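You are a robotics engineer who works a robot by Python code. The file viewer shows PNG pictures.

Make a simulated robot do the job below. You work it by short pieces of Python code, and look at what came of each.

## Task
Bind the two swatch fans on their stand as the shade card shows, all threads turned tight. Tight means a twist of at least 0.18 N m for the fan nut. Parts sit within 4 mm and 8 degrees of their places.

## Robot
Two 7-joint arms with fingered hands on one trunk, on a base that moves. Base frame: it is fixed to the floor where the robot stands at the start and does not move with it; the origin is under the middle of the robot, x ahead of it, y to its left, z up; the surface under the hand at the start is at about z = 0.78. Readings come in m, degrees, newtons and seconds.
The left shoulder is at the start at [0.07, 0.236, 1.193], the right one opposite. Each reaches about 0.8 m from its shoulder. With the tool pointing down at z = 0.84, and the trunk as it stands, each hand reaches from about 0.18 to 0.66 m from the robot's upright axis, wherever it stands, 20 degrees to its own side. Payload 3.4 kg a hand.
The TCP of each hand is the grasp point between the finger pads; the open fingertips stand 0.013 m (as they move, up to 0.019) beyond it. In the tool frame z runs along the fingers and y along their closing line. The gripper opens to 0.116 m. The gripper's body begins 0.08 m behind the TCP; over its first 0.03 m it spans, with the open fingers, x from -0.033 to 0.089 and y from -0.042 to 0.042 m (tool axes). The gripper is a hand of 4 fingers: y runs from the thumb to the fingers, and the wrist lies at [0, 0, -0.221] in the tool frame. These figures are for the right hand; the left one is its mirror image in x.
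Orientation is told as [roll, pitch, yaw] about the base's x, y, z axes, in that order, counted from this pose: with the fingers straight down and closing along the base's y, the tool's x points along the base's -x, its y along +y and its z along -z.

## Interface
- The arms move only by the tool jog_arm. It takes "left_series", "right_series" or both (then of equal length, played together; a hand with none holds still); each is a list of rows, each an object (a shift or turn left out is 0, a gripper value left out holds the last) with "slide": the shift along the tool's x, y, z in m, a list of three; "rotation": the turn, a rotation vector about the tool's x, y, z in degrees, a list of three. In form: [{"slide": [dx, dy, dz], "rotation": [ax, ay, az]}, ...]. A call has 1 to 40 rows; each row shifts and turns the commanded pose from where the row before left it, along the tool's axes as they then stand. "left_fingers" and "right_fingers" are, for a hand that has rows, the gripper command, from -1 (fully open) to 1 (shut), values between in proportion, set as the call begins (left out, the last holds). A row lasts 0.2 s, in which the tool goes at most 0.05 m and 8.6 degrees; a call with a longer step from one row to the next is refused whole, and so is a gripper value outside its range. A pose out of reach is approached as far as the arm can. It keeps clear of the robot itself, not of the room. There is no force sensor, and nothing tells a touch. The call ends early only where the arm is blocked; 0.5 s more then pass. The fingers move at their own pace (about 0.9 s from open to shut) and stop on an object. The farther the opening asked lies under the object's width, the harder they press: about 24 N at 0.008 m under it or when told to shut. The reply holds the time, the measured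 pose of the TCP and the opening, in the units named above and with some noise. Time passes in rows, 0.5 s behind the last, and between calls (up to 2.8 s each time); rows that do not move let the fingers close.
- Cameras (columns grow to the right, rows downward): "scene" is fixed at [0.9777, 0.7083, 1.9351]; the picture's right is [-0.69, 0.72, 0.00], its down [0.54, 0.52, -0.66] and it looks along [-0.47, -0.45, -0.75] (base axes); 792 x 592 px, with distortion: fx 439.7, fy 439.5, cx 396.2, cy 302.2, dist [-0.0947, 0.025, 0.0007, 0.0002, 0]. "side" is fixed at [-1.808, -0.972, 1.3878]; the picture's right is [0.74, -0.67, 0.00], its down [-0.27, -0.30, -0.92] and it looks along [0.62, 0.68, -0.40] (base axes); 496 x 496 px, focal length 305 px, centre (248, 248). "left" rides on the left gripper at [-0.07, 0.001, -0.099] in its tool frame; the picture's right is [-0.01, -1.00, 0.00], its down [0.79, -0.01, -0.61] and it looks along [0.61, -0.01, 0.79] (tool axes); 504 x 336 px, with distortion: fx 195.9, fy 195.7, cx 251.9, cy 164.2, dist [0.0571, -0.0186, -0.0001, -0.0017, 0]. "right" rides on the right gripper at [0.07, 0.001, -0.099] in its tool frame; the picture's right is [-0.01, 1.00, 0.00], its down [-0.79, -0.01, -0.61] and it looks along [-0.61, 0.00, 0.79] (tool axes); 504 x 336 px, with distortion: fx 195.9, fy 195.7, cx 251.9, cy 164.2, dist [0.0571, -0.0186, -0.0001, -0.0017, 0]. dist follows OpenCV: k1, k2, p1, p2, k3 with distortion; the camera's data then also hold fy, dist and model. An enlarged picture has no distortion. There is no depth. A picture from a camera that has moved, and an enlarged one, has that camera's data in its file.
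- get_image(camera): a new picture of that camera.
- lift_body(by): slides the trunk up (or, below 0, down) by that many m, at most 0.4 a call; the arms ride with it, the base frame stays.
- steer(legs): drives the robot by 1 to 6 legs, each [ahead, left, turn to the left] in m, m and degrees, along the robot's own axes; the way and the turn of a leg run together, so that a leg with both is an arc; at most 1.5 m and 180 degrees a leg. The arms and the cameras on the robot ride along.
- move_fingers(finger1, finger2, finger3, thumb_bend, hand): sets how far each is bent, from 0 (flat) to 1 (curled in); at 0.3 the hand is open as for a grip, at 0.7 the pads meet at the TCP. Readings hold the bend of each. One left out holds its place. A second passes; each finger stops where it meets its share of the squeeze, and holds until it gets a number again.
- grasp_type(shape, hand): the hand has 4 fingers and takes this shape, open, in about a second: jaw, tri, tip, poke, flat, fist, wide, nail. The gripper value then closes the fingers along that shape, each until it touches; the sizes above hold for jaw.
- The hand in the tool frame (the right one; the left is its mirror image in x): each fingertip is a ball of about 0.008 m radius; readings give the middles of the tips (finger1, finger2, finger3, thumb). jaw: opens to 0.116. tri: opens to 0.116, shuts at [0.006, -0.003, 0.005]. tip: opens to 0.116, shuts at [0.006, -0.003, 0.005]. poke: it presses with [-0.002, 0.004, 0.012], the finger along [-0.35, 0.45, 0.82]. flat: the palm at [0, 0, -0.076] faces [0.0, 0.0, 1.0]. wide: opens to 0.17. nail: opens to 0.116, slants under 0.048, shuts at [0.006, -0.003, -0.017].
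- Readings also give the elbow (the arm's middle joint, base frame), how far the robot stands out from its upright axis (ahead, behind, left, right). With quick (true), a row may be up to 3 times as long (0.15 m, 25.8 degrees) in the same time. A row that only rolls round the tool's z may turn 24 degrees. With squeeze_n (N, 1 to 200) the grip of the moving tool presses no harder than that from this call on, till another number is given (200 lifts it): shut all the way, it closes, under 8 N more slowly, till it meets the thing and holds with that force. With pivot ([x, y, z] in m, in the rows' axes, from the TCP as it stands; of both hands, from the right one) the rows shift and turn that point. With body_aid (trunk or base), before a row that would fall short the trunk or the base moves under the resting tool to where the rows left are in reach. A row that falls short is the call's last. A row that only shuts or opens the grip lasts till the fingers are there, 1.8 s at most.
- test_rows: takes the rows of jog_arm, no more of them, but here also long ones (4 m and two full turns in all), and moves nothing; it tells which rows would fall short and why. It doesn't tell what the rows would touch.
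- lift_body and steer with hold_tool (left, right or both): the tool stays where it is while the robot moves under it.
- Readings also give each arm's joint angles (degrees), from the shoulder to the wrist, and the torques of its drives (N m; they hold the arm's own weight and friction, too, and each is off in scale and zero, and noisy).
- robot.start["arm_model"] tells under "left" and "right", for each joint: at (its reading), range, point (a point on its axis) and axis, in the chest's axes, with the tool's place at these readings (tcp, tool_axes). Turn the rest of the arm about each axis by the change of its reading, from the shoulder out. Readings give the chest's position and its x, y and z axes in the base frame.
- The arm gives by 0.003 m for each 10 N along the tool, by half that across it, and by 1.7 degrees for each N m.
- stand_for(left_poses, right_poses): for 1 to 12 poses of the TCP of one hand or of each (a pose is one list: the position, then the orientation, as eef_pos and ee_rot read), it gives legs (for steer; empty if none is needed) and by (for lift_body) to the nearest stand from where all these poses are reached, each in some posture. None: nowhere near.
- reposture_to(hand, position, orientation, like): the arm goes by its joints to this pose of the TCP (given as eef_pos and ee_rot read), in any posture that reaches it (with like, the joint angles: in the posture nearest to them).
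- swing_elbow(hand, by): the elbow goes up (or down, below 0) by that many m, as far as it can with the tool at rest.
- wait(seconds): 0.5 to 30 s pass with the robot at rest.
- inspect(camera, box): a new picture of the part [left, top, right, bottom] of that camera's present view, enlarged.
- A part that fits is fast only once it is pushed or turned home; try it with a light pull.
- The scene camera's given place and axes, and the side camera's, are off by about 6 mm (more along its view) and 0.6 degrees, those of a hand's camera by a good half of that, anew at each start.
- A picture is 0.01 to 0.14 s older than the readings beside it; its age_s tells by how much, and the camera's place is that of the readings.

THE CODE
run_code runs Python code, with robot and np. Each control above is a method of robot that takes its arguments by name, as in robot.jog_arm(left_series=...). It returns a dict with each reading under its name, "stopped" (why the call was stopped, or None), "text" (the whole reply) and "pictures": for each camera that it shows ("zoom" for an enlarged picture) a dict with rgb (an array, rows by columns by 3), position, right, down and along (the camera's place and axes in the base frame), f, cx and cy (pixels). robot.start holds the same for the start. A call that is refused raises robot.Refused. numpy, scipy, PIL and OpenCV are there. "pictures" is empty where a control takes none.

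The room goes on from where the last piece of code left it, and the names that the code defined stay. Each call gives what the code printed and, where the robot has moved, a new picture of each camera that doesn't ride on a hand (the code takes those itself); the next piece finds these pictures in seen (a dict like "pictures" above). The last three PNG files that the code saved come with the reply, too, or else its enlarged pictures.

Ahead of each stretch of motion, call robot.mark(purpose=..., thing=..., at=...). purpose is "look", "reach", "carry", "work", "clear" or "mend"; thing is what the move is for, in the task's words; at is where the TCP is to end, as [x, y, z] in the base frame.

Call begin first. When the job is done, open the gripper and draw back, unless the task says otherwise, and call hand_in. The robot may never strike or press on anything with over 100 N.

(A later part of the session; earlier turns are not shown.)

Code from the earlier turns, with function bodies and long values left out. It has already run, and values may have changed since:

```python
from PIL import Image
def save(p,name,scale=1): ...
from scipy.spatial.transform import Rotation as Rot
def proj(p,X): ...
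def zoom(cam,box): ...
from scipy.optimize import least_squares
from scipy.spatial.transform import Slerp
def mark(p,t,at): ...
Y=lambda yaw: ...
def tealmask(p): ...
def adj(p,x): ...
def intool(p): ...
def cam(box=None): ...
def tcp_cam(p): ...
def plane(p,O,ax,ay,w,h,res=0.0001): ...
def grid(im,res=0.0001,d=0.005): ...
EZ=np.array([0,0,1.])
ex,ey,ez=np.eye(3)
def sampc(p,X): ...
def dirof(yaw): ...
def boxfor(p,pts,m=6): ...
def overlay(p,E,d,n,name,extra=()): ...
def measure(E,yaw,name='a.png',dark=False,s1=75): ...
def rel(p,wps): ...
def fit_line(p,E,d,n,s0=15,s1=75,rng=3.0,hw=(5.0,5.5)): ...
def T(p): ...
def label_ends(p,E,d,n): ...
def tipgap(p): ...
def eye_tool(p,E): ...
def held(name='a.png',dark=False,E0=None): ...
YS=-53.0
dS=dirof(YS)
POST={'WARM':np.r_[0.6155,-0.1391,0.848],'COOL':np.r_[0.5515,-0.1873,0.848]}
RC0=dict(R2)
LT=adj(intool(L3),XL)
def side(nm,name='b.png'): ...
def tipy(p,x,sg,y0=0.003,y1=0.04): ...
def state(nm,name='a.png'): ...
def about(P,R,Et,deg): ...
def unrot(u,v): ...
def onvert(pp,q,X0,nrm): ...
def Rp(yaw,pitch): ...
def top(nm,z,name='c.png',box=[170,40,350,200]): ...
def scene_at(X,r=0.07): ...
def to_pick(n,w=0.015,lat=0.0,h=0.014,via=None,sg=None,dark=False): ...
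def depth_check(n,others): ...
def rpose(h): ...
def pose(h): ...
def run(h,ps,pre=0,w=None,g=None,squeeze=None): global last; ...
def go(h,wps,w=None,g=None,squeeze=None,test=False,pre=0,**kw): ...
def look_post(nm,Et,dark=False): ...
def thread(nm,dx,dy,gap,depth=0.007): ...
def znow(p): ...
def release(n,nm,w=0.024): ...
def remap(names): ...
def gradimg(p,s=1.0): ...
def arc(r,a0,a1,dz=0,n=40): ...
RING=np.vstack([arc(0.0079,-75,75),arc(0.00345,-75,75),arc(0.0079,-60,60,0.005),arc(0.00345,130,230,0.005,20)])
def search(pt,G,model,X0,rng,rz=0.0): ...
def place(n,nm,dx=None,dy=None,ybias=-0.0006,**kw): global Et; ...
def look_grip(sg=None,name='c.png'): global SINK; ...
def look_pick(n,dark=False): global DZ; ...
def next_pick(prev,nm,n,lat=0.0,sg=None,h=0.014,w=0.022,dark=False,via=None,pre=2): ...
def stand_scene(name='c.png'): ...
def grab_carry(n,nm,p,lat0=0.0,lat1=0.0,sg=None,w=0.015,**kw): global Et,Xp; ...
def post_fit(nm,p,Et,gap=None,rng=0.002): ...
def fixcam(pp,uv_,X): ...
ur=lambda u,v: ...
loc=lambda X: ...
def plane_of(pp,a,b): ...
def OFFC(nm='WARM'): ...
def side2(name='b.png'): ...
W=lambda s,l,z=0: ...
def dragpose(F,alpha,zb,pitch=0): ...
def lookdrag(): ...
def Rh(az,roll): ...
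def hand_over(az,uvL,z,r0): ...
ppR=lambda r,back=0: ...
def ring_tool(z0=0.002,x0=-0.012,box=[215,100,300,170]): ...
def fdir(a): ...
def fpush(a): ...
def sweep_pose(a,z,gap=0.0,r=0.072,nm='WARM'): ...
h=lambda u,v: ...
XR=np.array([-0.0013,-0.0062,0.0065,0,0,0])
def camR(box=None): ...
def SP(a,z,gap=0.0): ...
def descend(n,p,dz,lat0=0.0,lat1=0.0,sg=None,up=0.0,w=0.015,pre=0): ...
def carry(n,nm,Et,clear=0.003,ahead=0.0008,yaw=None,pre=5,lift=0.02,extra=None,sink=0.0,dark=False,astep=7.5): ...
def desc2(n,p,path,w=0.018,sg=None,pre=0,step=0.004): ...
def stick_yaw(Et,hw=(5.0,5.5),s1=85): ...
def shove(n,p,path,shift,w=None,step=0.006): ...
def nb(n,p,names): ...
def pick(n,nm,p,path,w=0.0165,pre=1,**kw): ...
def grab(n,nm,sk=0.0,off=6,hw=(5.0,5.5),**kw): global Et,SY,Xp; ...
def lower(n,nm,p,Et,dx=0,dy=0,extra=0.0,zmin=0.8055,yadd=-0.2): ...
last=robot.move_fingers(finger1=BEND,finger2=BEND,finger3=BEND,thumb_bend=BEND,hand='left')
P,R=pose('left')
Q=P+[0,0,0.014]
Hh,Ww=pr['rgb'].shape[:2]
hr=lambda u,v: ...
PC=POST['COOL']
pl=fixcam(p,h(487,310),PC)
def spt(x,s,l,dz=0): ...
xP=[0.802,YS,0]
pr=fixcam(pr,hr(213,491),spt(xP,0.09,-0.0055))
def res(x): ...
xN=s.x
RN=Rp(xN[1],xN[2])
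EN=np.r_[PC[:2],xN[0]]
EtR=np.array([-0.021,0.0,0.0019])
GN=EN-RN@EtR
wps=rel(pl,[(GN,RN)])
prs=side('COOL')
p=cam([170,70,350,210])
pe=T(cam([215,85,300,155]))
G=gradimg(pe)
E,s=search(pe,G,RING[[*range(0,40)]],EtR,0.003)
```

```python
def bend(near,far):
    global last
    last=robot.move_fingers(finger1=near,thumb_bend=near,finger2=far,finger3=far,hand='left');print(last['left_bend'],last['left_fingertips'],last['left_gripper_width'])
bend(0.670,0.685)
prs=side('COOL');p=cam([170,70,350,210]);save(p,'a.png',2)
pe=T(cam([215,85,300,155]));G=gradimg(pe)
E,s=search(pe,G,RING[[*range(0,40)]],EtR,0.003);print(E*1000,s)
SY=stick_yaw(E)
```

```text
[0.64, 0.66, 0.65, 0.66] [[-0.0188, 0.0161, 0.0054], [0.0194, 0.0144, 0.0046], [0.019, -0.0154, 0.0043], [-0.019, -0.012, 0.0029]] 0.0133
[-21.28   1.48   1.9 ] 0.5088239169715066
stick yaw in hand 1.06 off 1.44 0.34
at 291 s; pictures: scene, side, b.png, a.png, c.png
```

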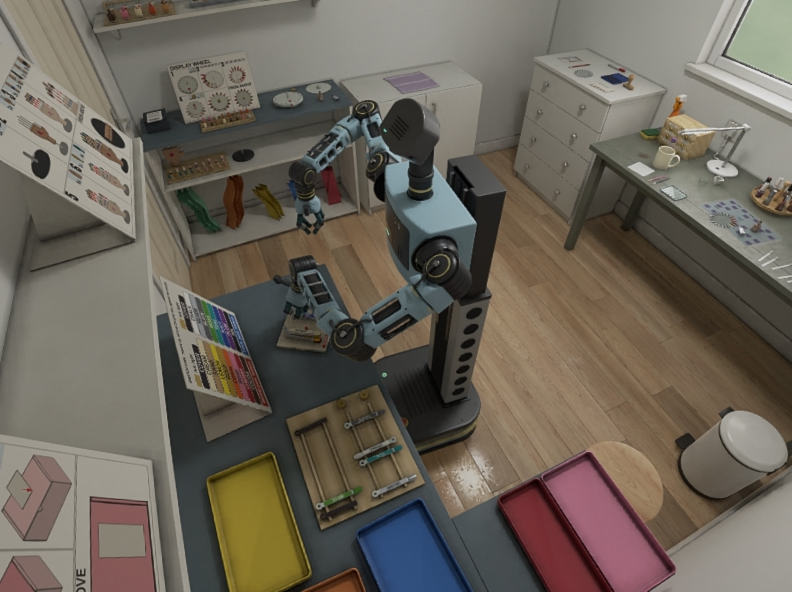

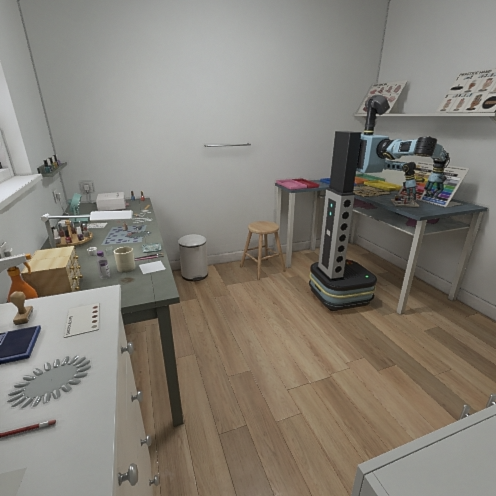

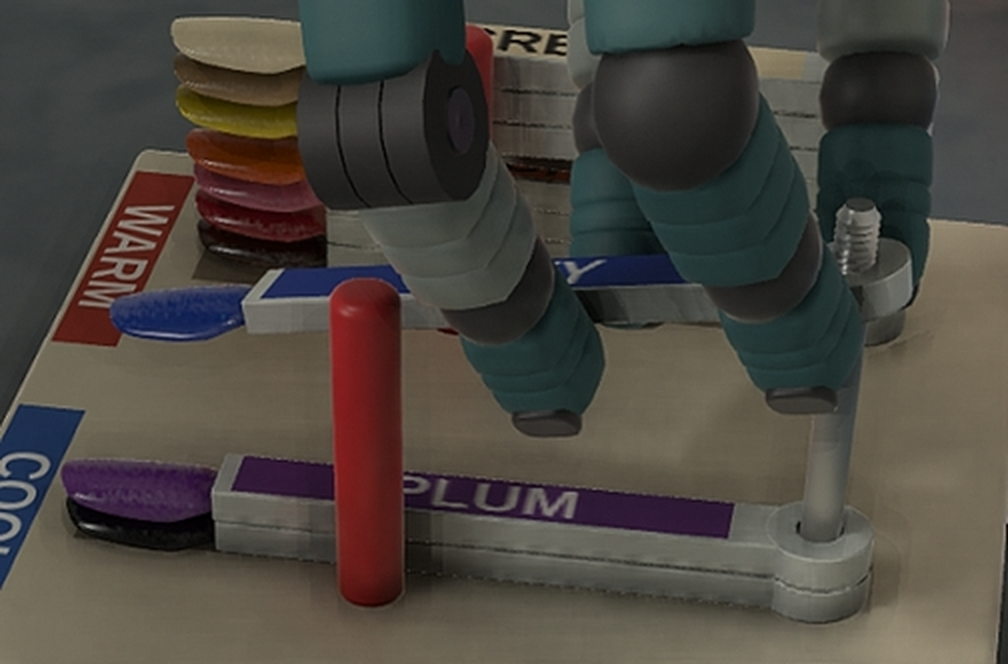

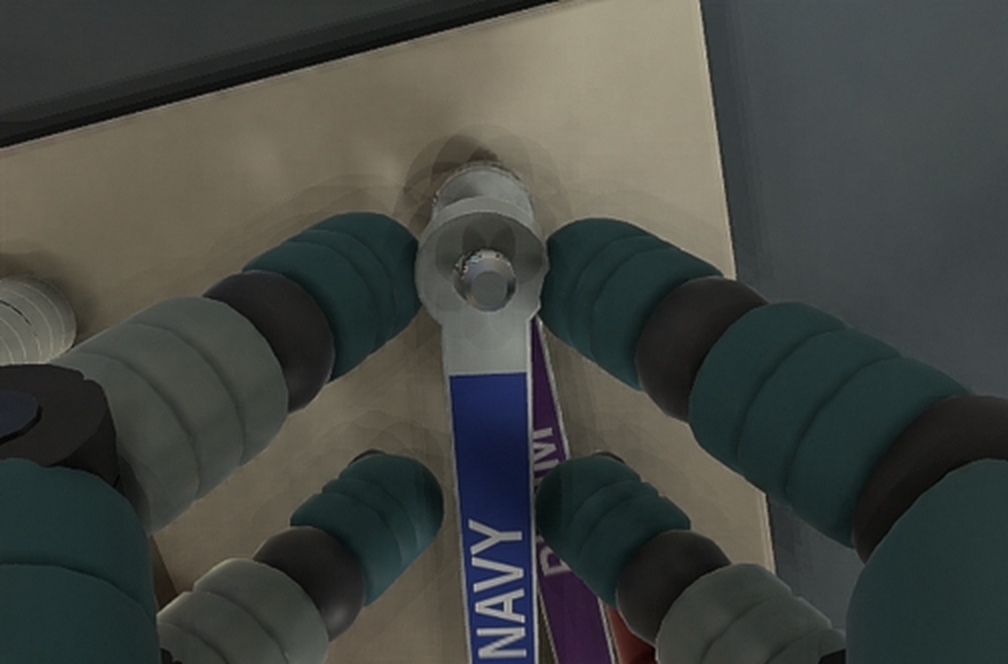

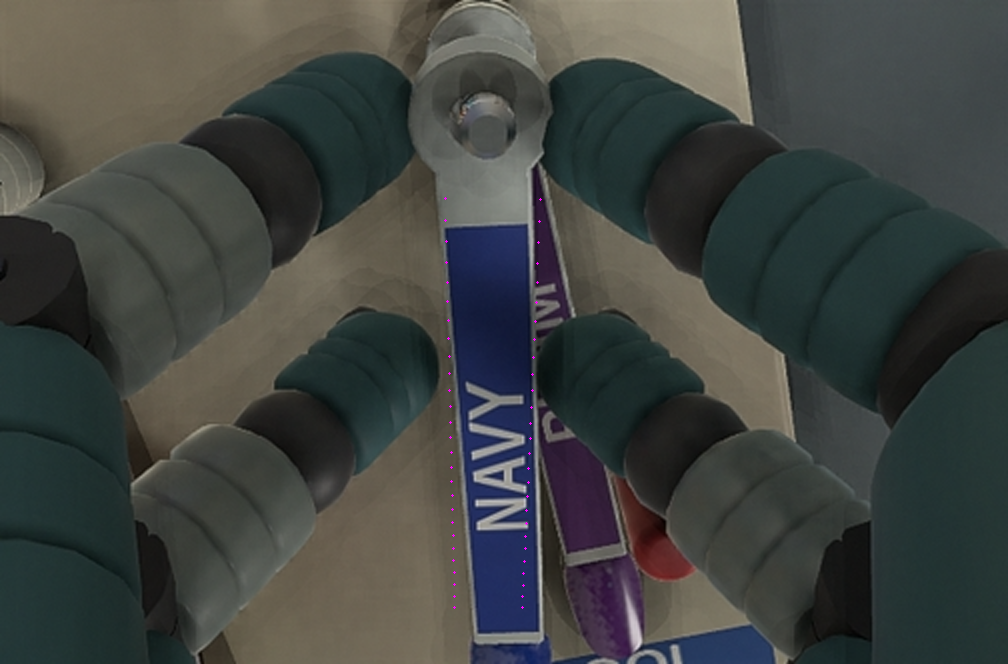

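```python
last=robot.wait(seconds=0.5);print(last['left_bend'],last['left_fingertips'],last['left_gripper_width'],last['t'])
prs=side('COOL');p=cam([170,70,350,240]);save(p,'a.png',2)
```

```text
[0.65, 0.67, 0.67, 0.68] [[-0.0188, 0.0161, 0.0054], [0.0198, 0.0119, 0.0054], [0.0193, -0.0128, 0.0054], [-0.0194, -0.0116, 0.0049]] 0.0131 291.6
at 292 s; pictures: scene, side, b.png, a.png
```

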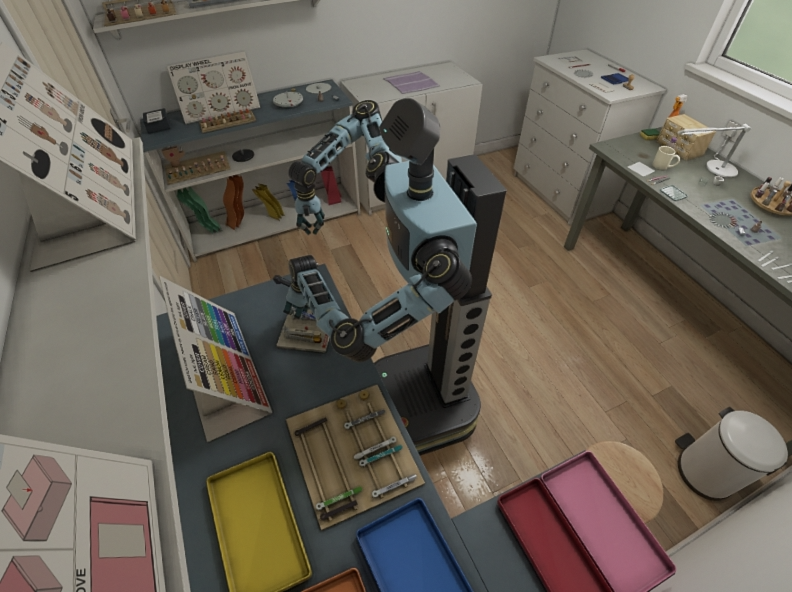

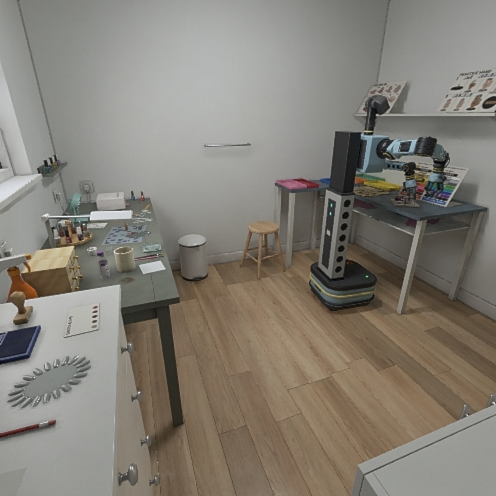

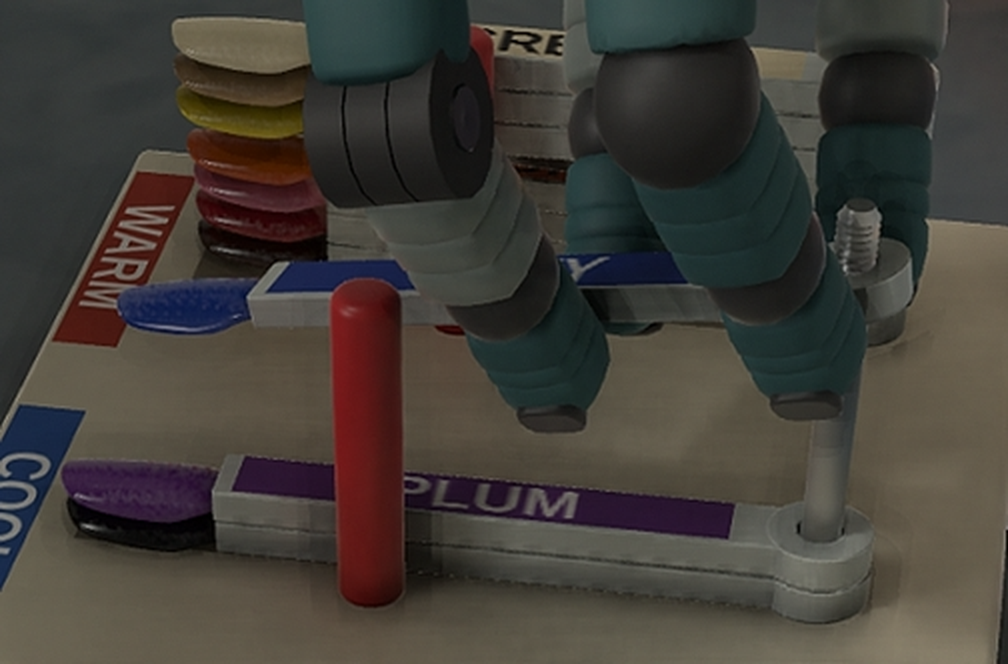

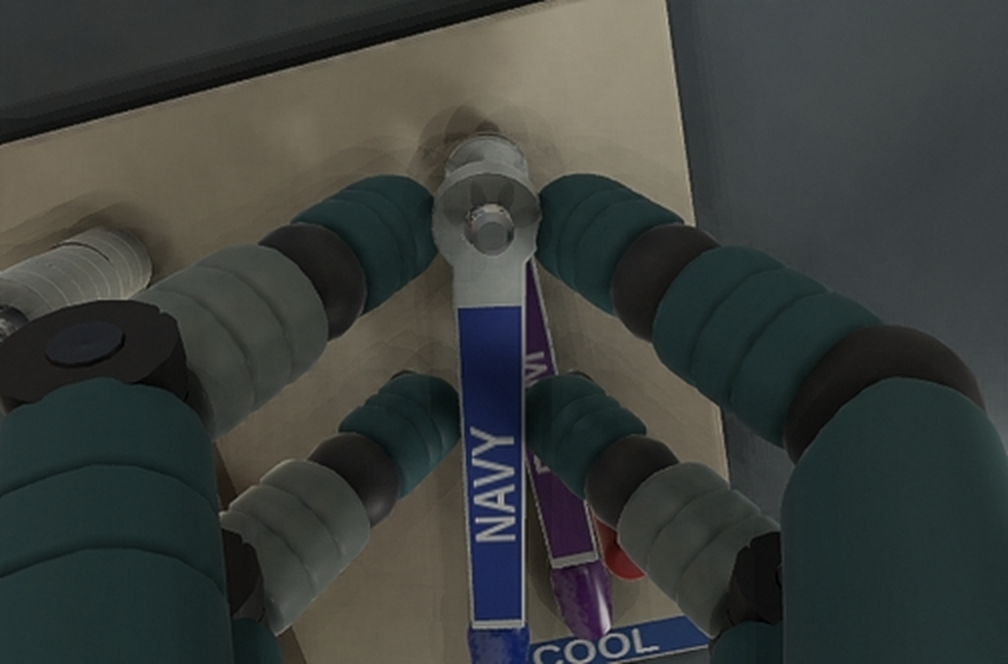

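```python
pr=adj(prs,XR);pr=fixcam(pr,hr(215,491),spt(xP,0.09,-0.0055))
pl=fixcam(p,h(490,235),PC)
def res(x):
    r=[]
    r+=list(proj(pl,spt(x,0.09,0.0055))[0]-h(470,629));r+=list(proj(pl,spt(x,0.09,-0.0055))[0]-h(525,628))
    r+=list(proj(pl,spt(x,0.013,0.005))[0]-h(458,308));r+=list(proj(pl,spt(x,0.013,-0.005))[0]-h(522,306))
    r+=list(proj(pr,spt(x,0.09,-0.0055))[0]-hr(248,296));r+=list(proj(pr,spt(x,0.09,0.0055))[0]-hr(281,262))
    r+=[proj(pr,spt(x,-0.008,0.0))[0][1]-hr(907,256)[1]]
    return np.array(r)
s=least_squares(res,[0.84,-66,13],x_scale=[0.001,1,1]);print(s.x,np.round(s.fun,1));x2=s.x
P,R=pose('left');piv=np.array([-0.0213,0.0015,0.0043]);C=P+R@piv
Q=Y(x2[1])@Rp(x2[1],x2[2]).T
sl=Slerp([0,1],Rot.from_matrix([R,Q@R]))
ps=[(C-sl(t).as_matrix()@piv,sl(t).as_matrix()) for t in(0.12,0.38,0.68,0.9,1)]
mark('mend','NAVY swatch stick',ps[-1][0])
run('left',ps)
prs=side('COOL');p=cam([170,70,350,240]);save(p,'a.png',2);print(last['left_fingertips'],last['left_joint torques'])
```

```text
[  0.8416 -64.5556  12.0336] [ 1.2 -1.7  0.1 -2.   0.  -1.3  1.  -1.5 -0.8  1.   0.6  1.4  0.2]
t 292.8 left [0.5423, -0.1672, 0.8423] [-0.6, -3.7, -67.0] w 0.013 q [61.7, -0.1, -81.0, 77.6, -121.2, 88.5, -54.6] stop None
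   reading-cmd mm [-2.2 -0.5  1. ] rows 5
[[-0.0188, 0.0161, 0.0054], [0.0187, 0.013, 0.0051], [0.0193, -0.0128, 0.0054], [-0.0192, -0.0126, 0.0058]] [12.82, -2.56, 5.15, 1.87, -0.35, 0.0, 0.07]
at 293 s; pictures: scene, side, b.png, a.png
```

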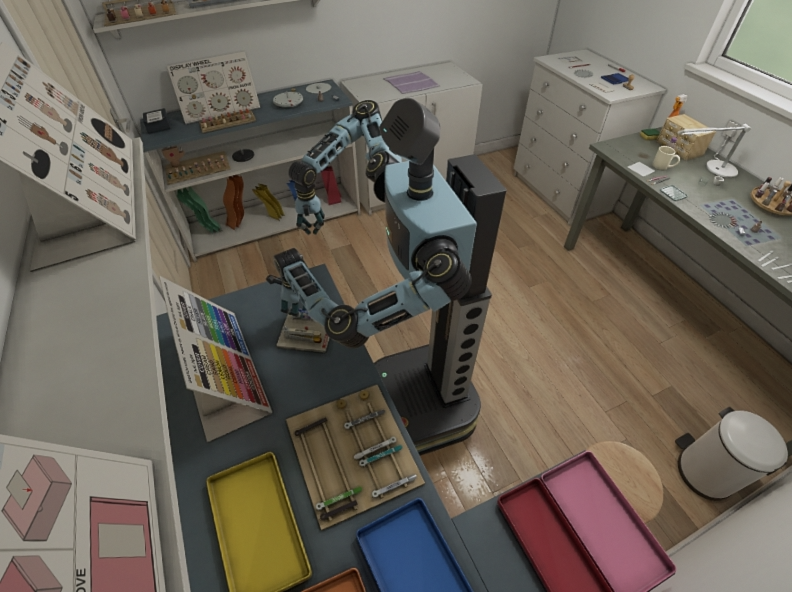

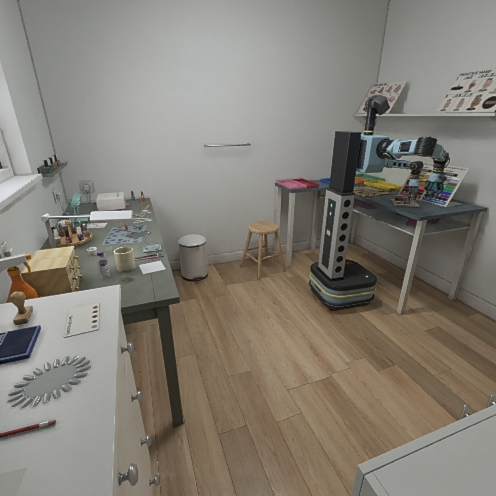

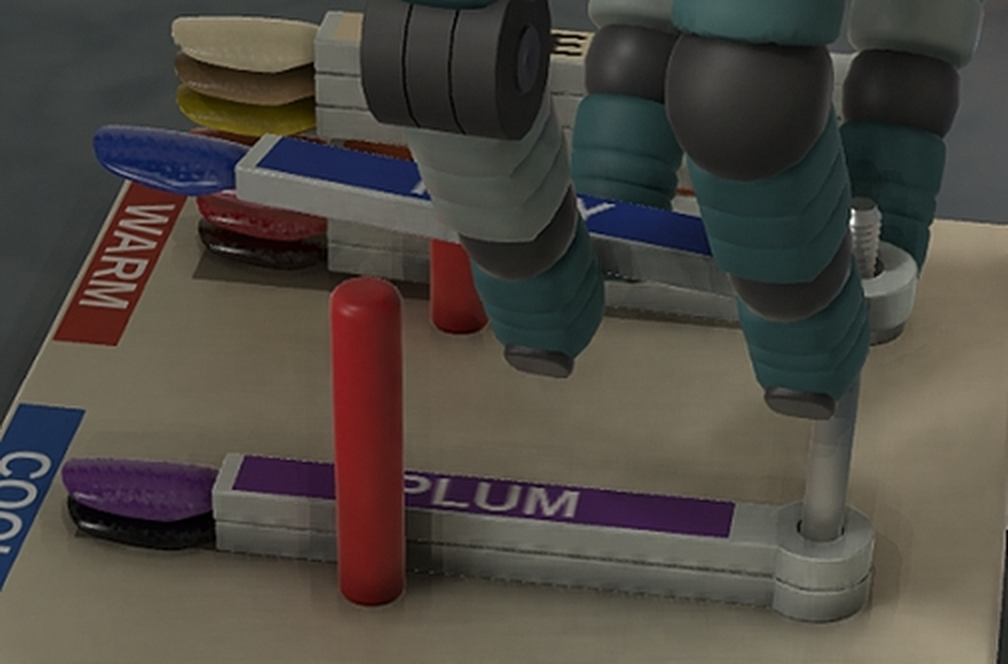

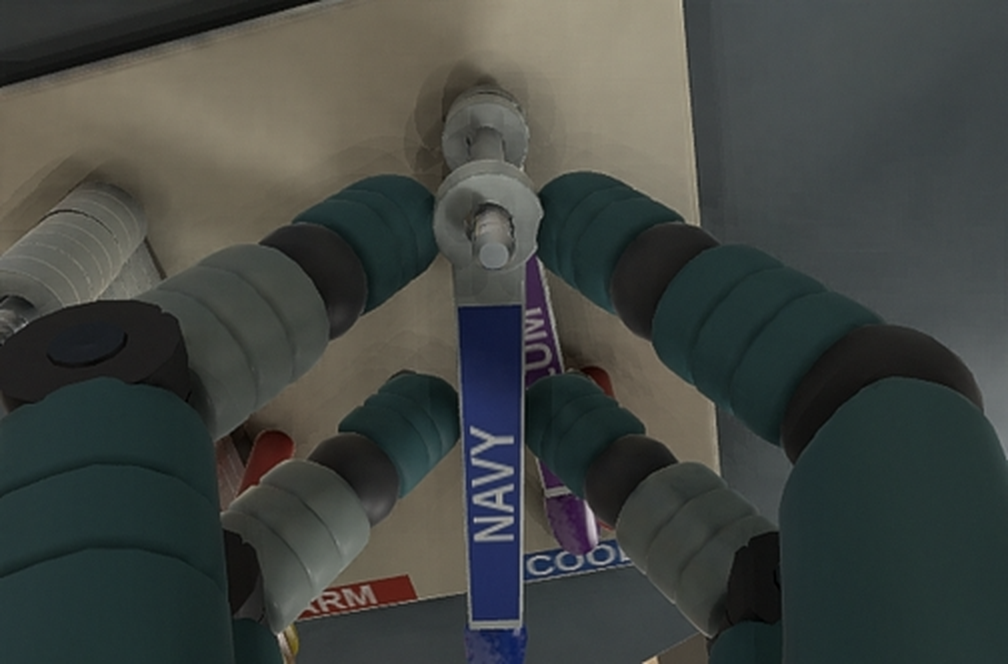

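```python
P,R=pose('left');P=P+R@np.array([0,-0.0007,0]);piv=np.array([-0.0213,0.0013,0.0043])
wps=[(P+[0,0,-0.006],R),about(P+[0,0,-0.020],R,piv,9.5),about(P+[0,0,-0.0275],R,piv,11.3)]
mark('carry','NAVY swatch stick',wps[-1][0])
go('left',wps,step=0.007,astep=3,acc=0.004,end=0.003,rnd=0)
prs=side('COOL');p=cam([170,70,350,240]);save(p,'a.png',2);print(znow(p),last['left_fingertips'],last['left_joint torques'])
```

```text
t 294.7 left [0.5388, -0.1694, 0.8158] [-0.5, -3.3, -55.7] w 0.0096 q [58.9, -2.0, -82.2, 73.9, -124.4, 86.4, -44.1] stop None
   reading-cmd mm [-1.4 -0.2  2. ] rows 7
0.8149325561238348 [[-0.0194, 0.0126, 0.0032], [0.0186, 0.0117, 0.0049], [0.0179, -0.0115, 0.0051], [-0.0192, -0.0126, 0.0058]] [11.12, -3.74, 4.75, 2.28, 0.01, 0.06, 0.0]
at 295 s; pictures: scene, side, b.png, a.png
```

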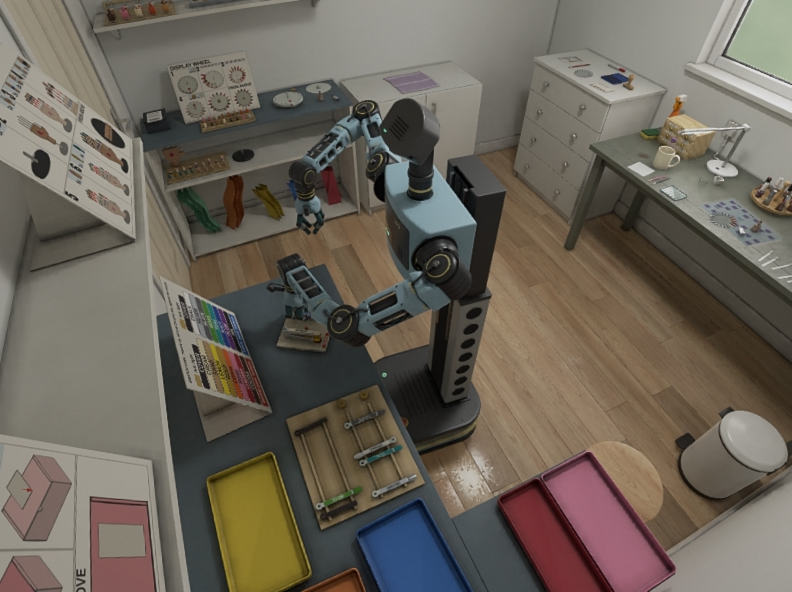

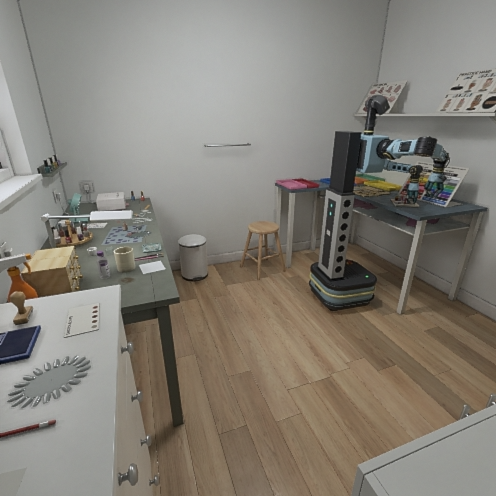

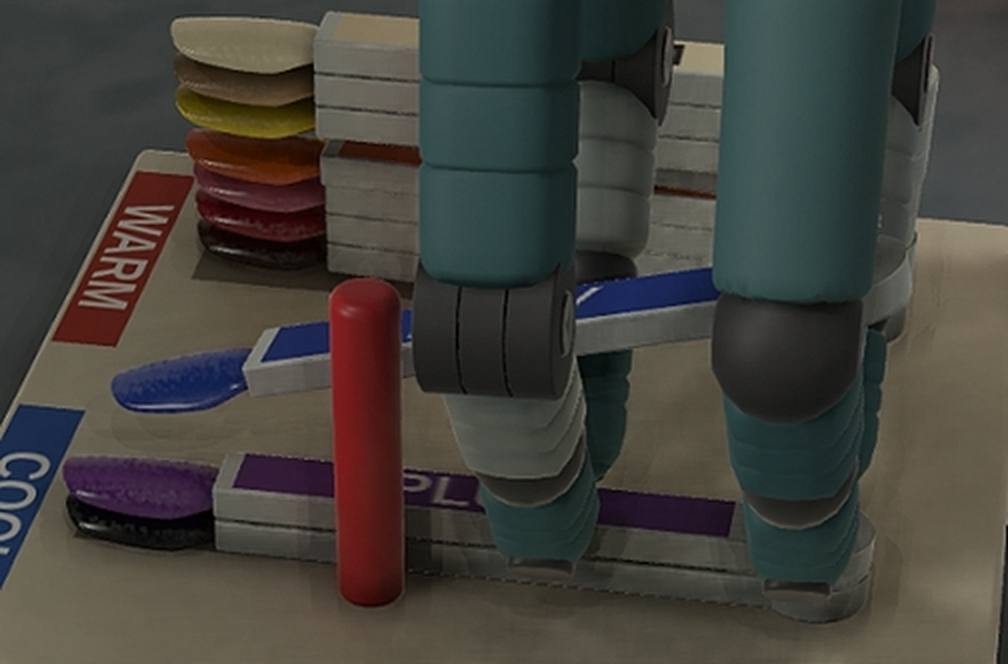

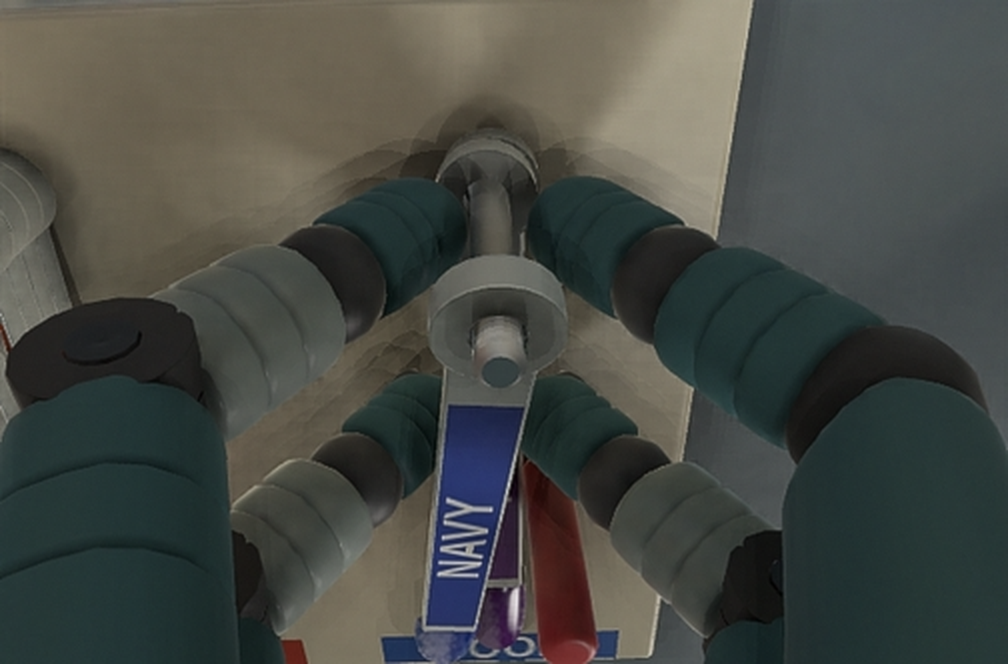

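```python
pr=adj(prs,XR);pr=fixcam(pr,hr(216,490),spt(xP,0.09,-0.0055))
pl=fixcam(p,h(501,372),PC)
def res(x):
    r=[]
    r+=list(proj(pl,spt(x,0.09,0.0055))[0]-h(423,631));r+=list(proj(pl,spt(x,0.09,-0.0055))[0]-h(478,631))
    r+=list(proj(pl,spt(x,0.013,0.005))[0]-h(448,405));r+=list(proj(pl,spt(x,0.013,-0.005))[0]-h(524,406))
    r+=list(proj(pr,spt(x,0.09,-0.0055))[0]-hr(243,366));r+=list(proj(pr,spt(x,0.09,0.0055))[0]-hr(265,331))
    r+=[proj(pr,spt(x,-0.008,0.0))[0][1]-hr(905,258)[1]]
    return np.array(r)
s=least_squares(res,[0.84,-60,15],x_scale=[0.001,1,1]);print(s.x,np.round(s.fun,1));xN=s.x
RN=Rp(xN[1],xN[2]);EN=np.r_[PC[:2],xN[0]];EtR=np.array([-0.0225,0.0,0.0022])
GN=EN-RN@EtR
wps=rel(pl,[(GN,RN)])
mark('mend','NAVY swatch stick',GN)
go('left',wps,w=0.022,astep=4,step=0.02,acc=0.012,pre=1)
prs=side('COOL');p=cam([170,70,350,240]);save(p,'a.png',2);print(last['left_fingertips'],last['left_joint torques'])
pe=T(cam([215,85,300,155]));G=gradimg(pe)
E,s=search(pe,G,RING[[*range(0,40)]],EtR,0.003);print(E*1000,s)
SY=stick_yaw(E)
```

```text
[  0.8404 -59.5395  15.6409] [ 1.6 -0.5  1.1  0.6  0.4 -2.3  1.6 -0.5 -1.5  0.4 -2.6  1.3  0.4]
t 296.6 left [0.5395, -0.168, 0.8384] [0.0, -15.9, -59.6] w 0.0208 q [58.2, 6.2, -83.5, 91.0, -134.0, 82.6, -39.2] stop None
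   reading-cmd mm [-1.5 -1.4  2.1] rows 5
[[-0.0196, 0.0183, 0.0048], [0.0188, 0.0196, 0.005], [0.0189, -0.0188, 0.0047], [-0.0192, -0.0188, 0.0048]] [10.51, -2.47, 4.87, 2.67, -0.23, -0.16, 0.06]
[-21.84   0.21   2.2 ] 0.45802268128274815
stick yaw in hand -0.57 off -0.11 0.66
at 297 s; pictures: scene, side, b.png, a.png, c.png
```

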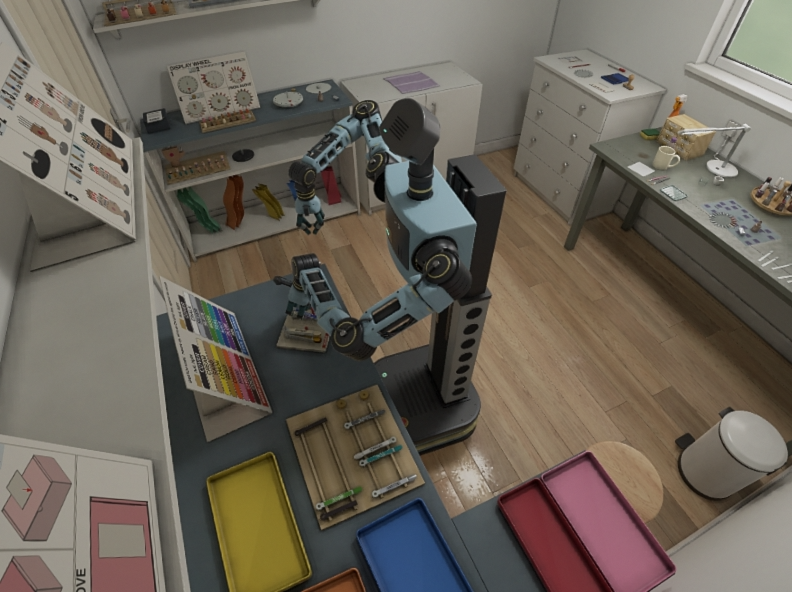

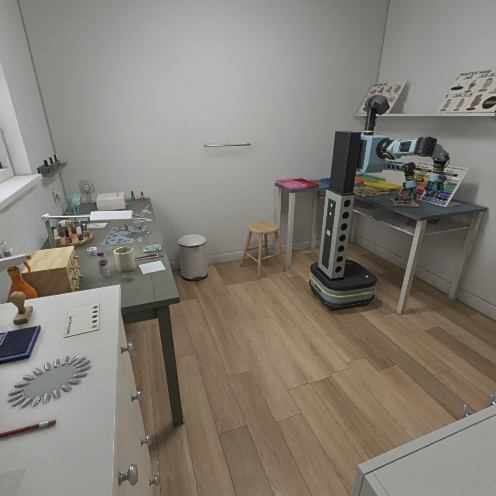

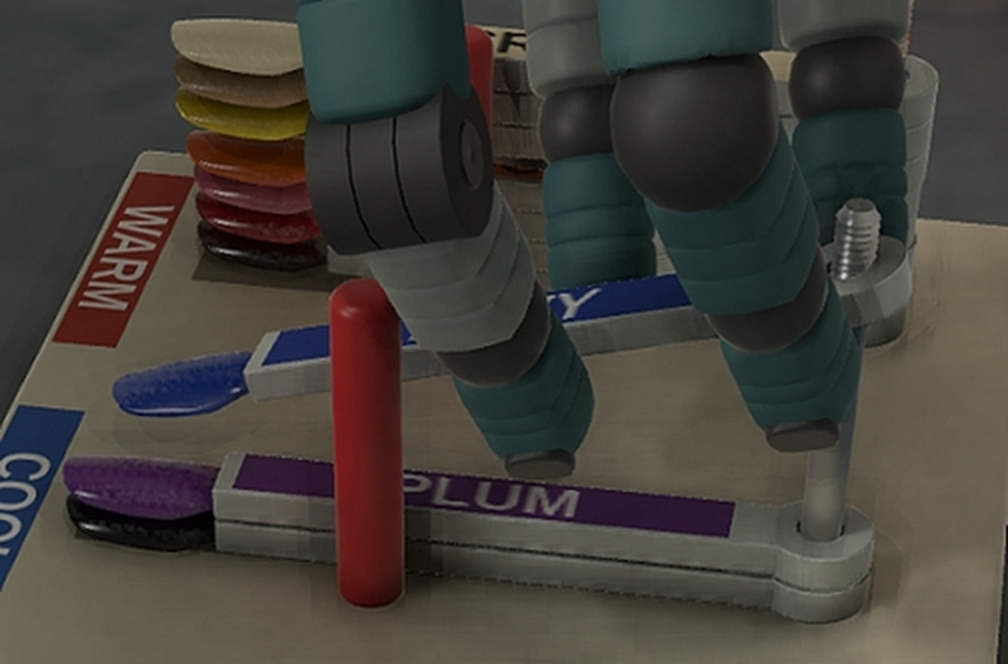

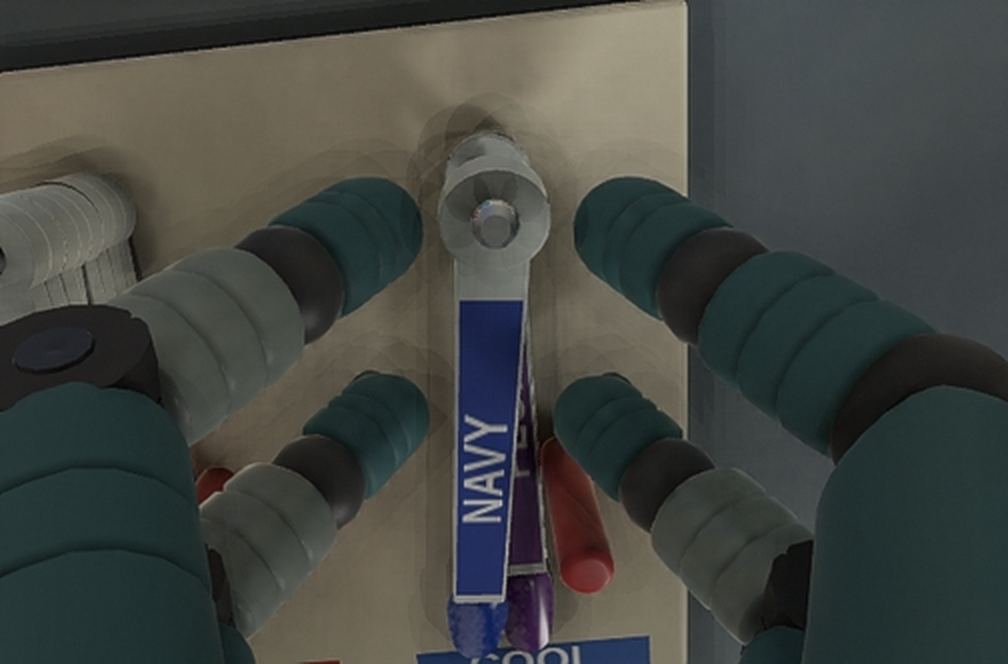

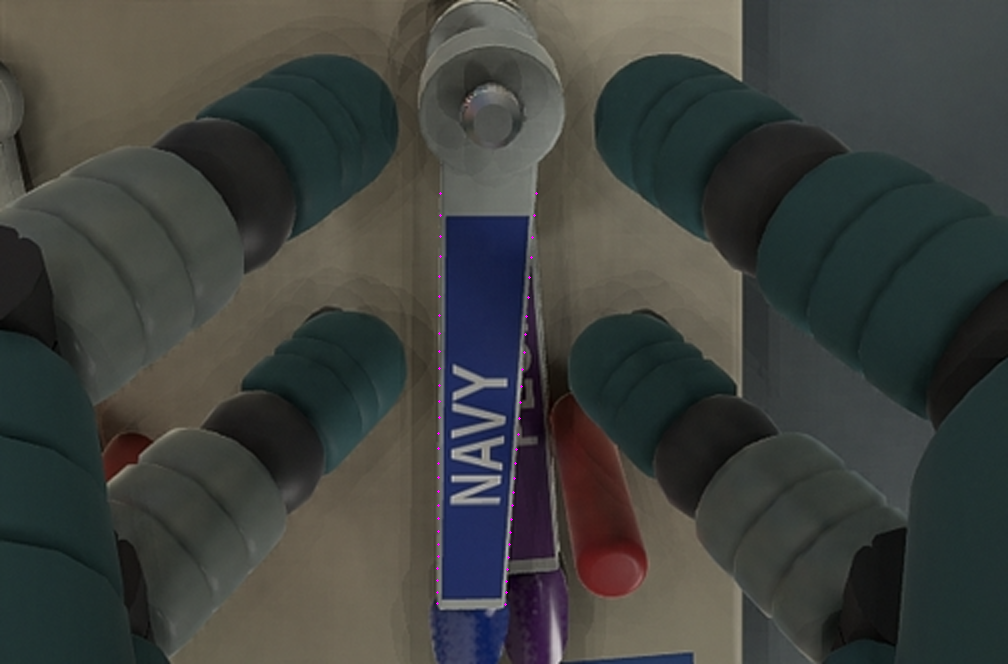

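```python
bend(0.652,0.692)
bend(0.682,0.692)
p=cam([170,70,350,240]);save(p,'a.png',2);prs=side('COOL')
pe=T(cam([215,85,300,155]));G=gradimg(pe)
E,s=search(pe,G,RING[[*range(0,40)]],EtR,0.003);print(E*1000,s)
SY=stick_yaw(E)
```

```text
[0.65, 0.66, 0.66, 0.65] [[-0.0197, 0.0147, 0.0049], [0.0198, 0.013, 0.0048], [0.0189, -0.0152, 0.0055], [-0.0186, -0.0152, 0.0049]] 0.0157
[0.65, 0.67, 0.67, 0.67] [[-0.0197, 0.0147, 0.0049], [0.0196, 0.0111, 0.0048], [0.0189, -0.0119, 0.0053], [-0.018, -0.011, 0.0035]] 0.0117
[-21.99   1.26   2.2 ] 0.5166623814308255
stick yaw in hand 1.64 off 0.6 0.6
at 299 s; pictures: scene, side, a.png, b.png, c.png
```

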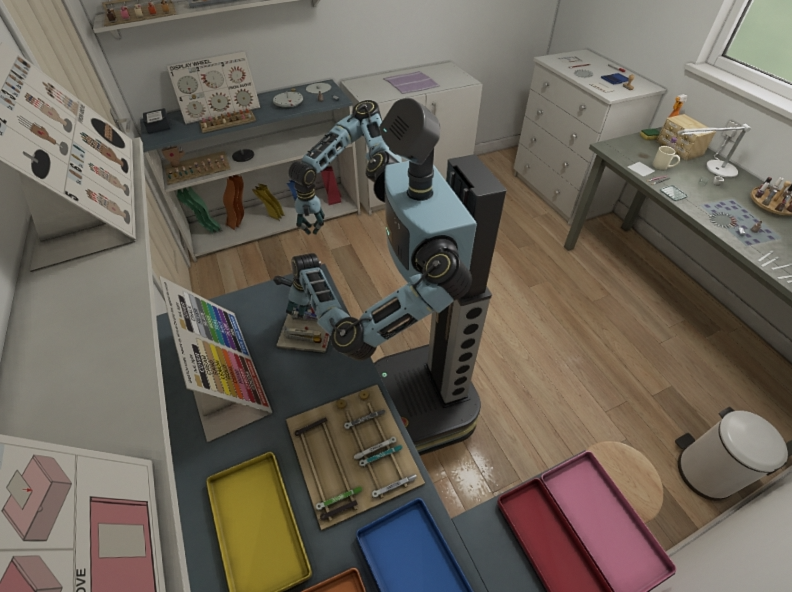

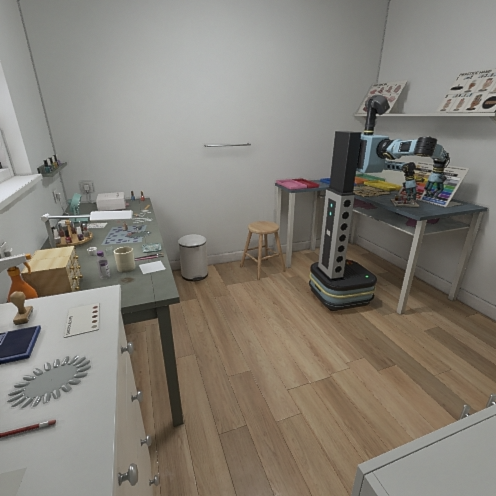

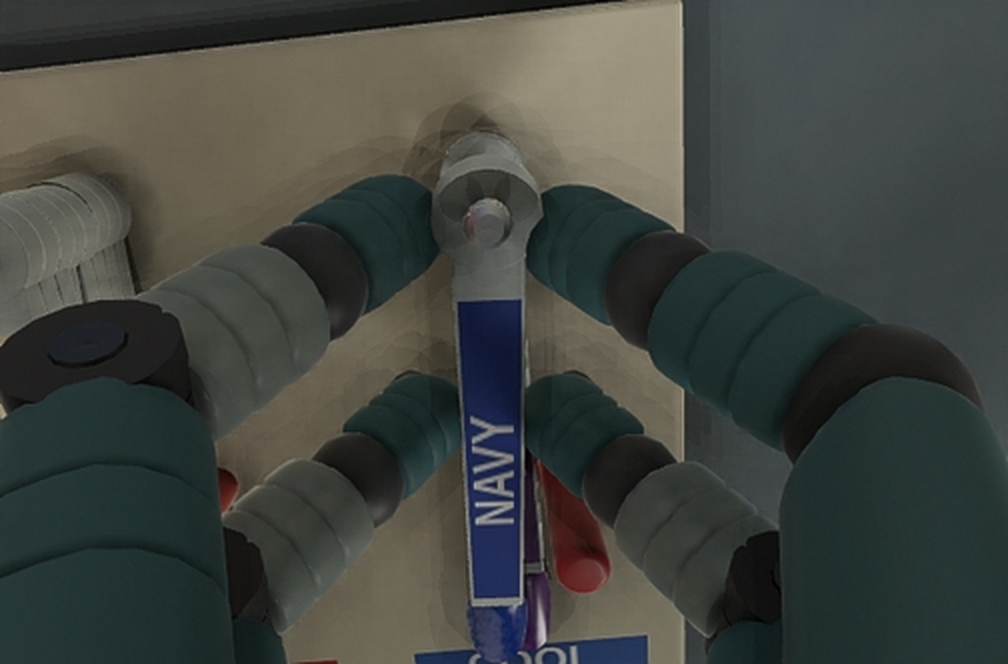

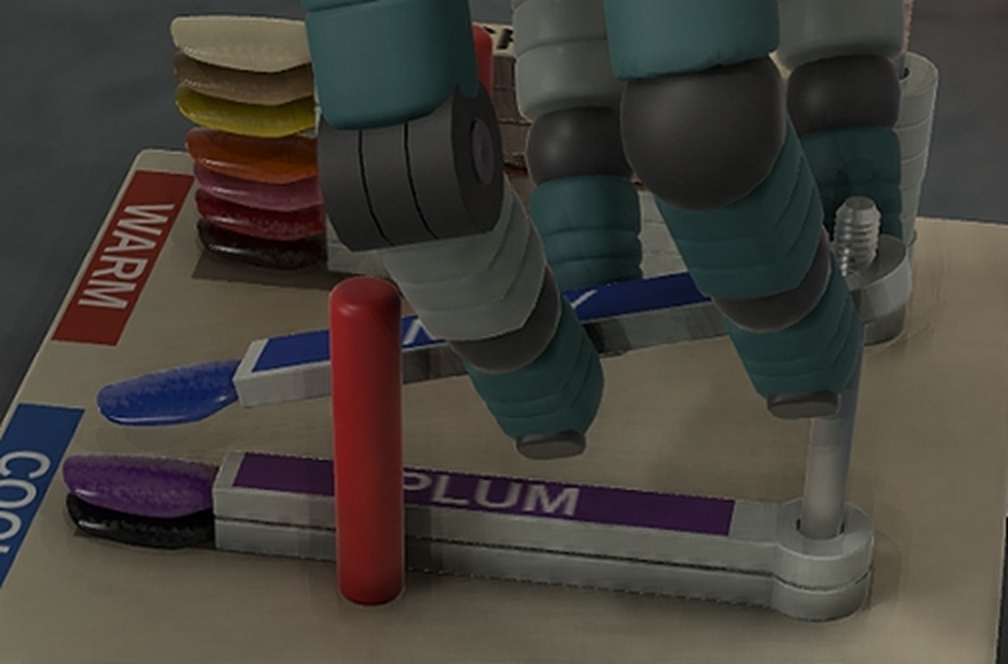

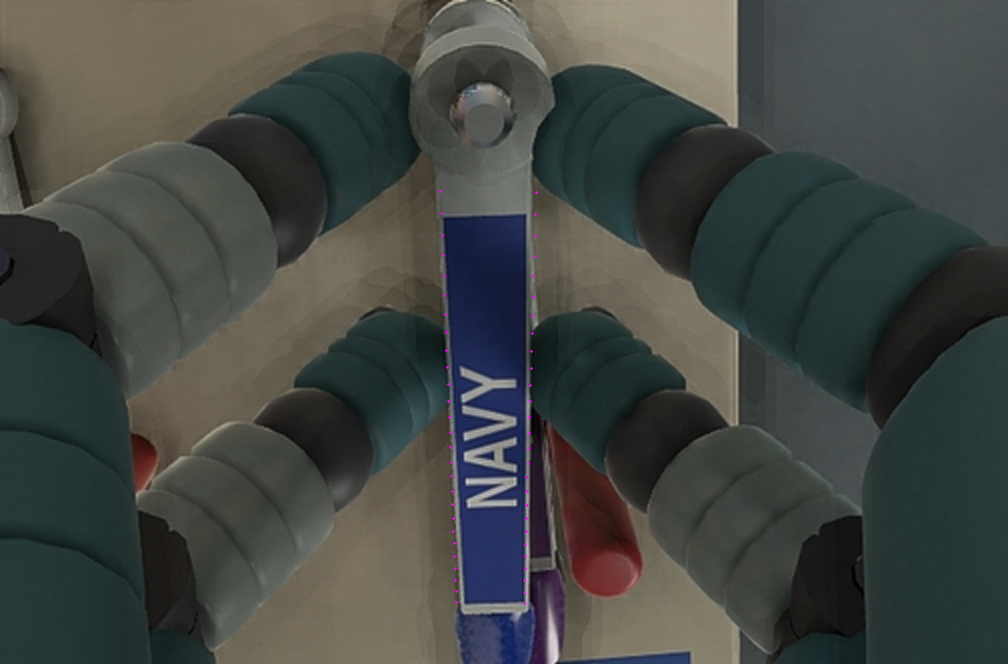

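```python
P,R=pose('left');piv=np.array([-0.022,0.0013,0.0045]);C=P+R@piv
Rl=Rp(-60.5,0.3);sl=Slerp([0,1],Rot.from_matrix([R,Rl]));sh=Rl@np.array([0,-0.002,0])+[0,0,0.0022]
ps=[(C+sh*min(1,1.3*t)-sl(t).as_matrix()@piv,sl(t).as_matrix()) for t in(0.1,0.3,0.55,0.8,0.95,1)]
mark('mend','NAVY swatch stick',ps[-1][0])
run('left',ps)
def centre_view(nm,Et):
    q=proj(LT,Et)[0];p=cam([q[0]-30,q[1]-24,q[0]+30,q[1]+24]);pt=T(p);G=gradimg(p)
    E,s=search(pt,G,RING[[*range(0,40),*range(80,120)]],Et,0.002)
    a=grid(plane(pt,E,-ey,-ex,0.02,0.024,0.00004),0.00004,0.001)
    X=POST[nm];qq=proj(RC0,X-[0,0,0.012])[0];pr=adj(zoom('right',[qq[0]-14,qq[1]-10,qq[0]+14,qq[1]+14]),XR)
    b=grid(plane(pr,X-[0,0,0.011],-dS,EZ,0.03,0.036,0.00006),0.00006,0.002)
    Image.fromarray(np.hstack([a,b])).save('a.png');print('ring',E*1000,round(s,2),last['left_fingertips'],znow(p));return p,E,pr
p,E,pr=centre_view('COOL',np.array([-0.022,0.0015,0.002]));side('COOL');print(last['left_joint torques'])
```

```text
t 300.4 left [0.5395, -0.1683, 0.8453] [0.2, -0.1, -60.6] w 0.011 q [62.0, -3.4, -80.1, 73.3, -120.3, 92.1, -49.1] stop None
   reading-cmd mm [-0.3 -0.7  0.6] rows 6
Traceback (most recent call last):
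  File "code143", line 13, in <module>
    p,E,pr=centre_view('COOL',np.array([-0.022,0.0015,0.002]));side('COOL');print(last['left_joint torques'])
           ~~~~~~~~~~~^^^^^^^^^^^^^^^^^^^^^^^^^^^^^^^^^^^^^^^^
  File "code143", line 12, in centre_view
    Image.fromarray(np.hstack([a,b])).save('a.png');print('ring',E*1000,round(s,2),last['left_fingertips'],znow(p));return p,E,pr
                    ~~~~~~~~~^^^^^^^
ValueError: all the input array dimensions except for the concatenation axis must match exactly, but along dimension 0, the array at index 0 has size 600 and the array at index 1 has size 599
at 300 s; pictures: scene, side, 613_zoom.png, 614_zoom.png
```

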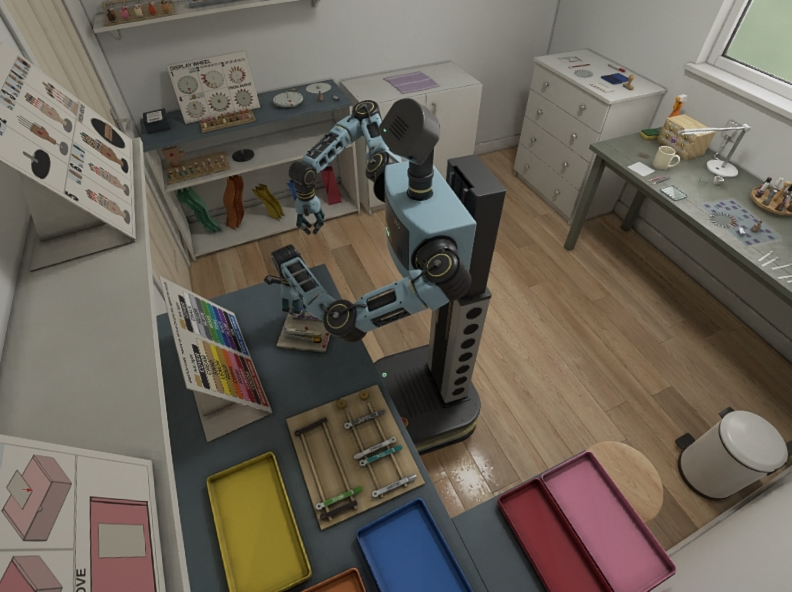

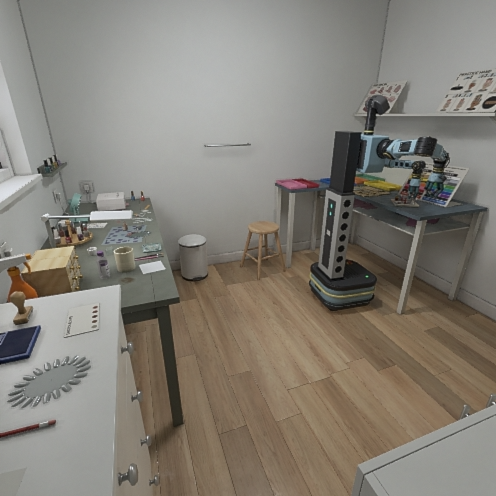

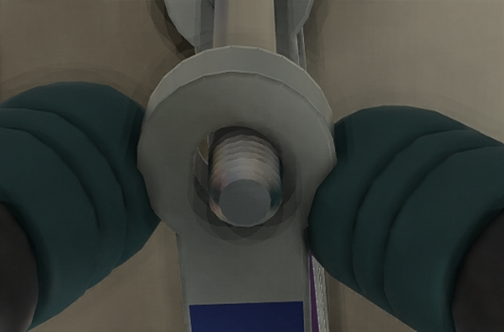

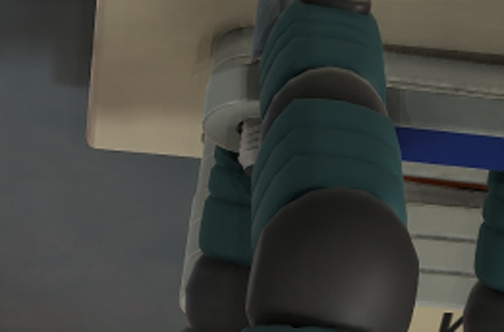

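```python
RC1=adj(RC0,XR)
def centre_view(nm,Et):
    q=proj(LT,Et)[0];p=cam([q[0]-30,q[1]-24,q[0]+30,q[1]+24]);pt=T(p);G=gradimg(p)
    E,s=search(pt,G,RING[[*range(0,40),*range(80,120)]],Et,0.002)
    a=grid(plane(pt,E,-ey,-ex,0.02001,0.02401,0.00004),0.00004,0.001)
    X=POST[nm];qq=proj(RC1,X-[0,0,0.014])[0];pr=adj(zoom('right',[qq[0]-14,qq[1]-12,qq[0]+14,qq[1]+12]),XR)
    b=grid(plane(pr,X-[0,0,0.014],-dS,EZ,0.03001,0.03601,0.00006),0.00006,0.002)
    Image.fromarray(np.hstack([a,b])).save('a.png');print('ring',E*1000,round(s,2),last['left_fingertips'],znow(p));return p,E,pr
p,E,pr=centre_view('COOL',np.array([-0.022,0.0015,0.002]));side('COOL');print(last['left_joint torques'])
```

```text
ring [-22.26   2.96   2.  ] 0.38 [[-0.0187, 0.0165, 0.006], [0.0196, 0.0111, 0.0048], [0.0189, -0.0119, 0.0053], [-0.0172, -0.0102, 0.0042]] 0.8448057188181076
[12.27, -3.31, 4.71, 2.33, 0.03, 0.08, 0.03]
at 300 s; pictures: a.png, b.png
```

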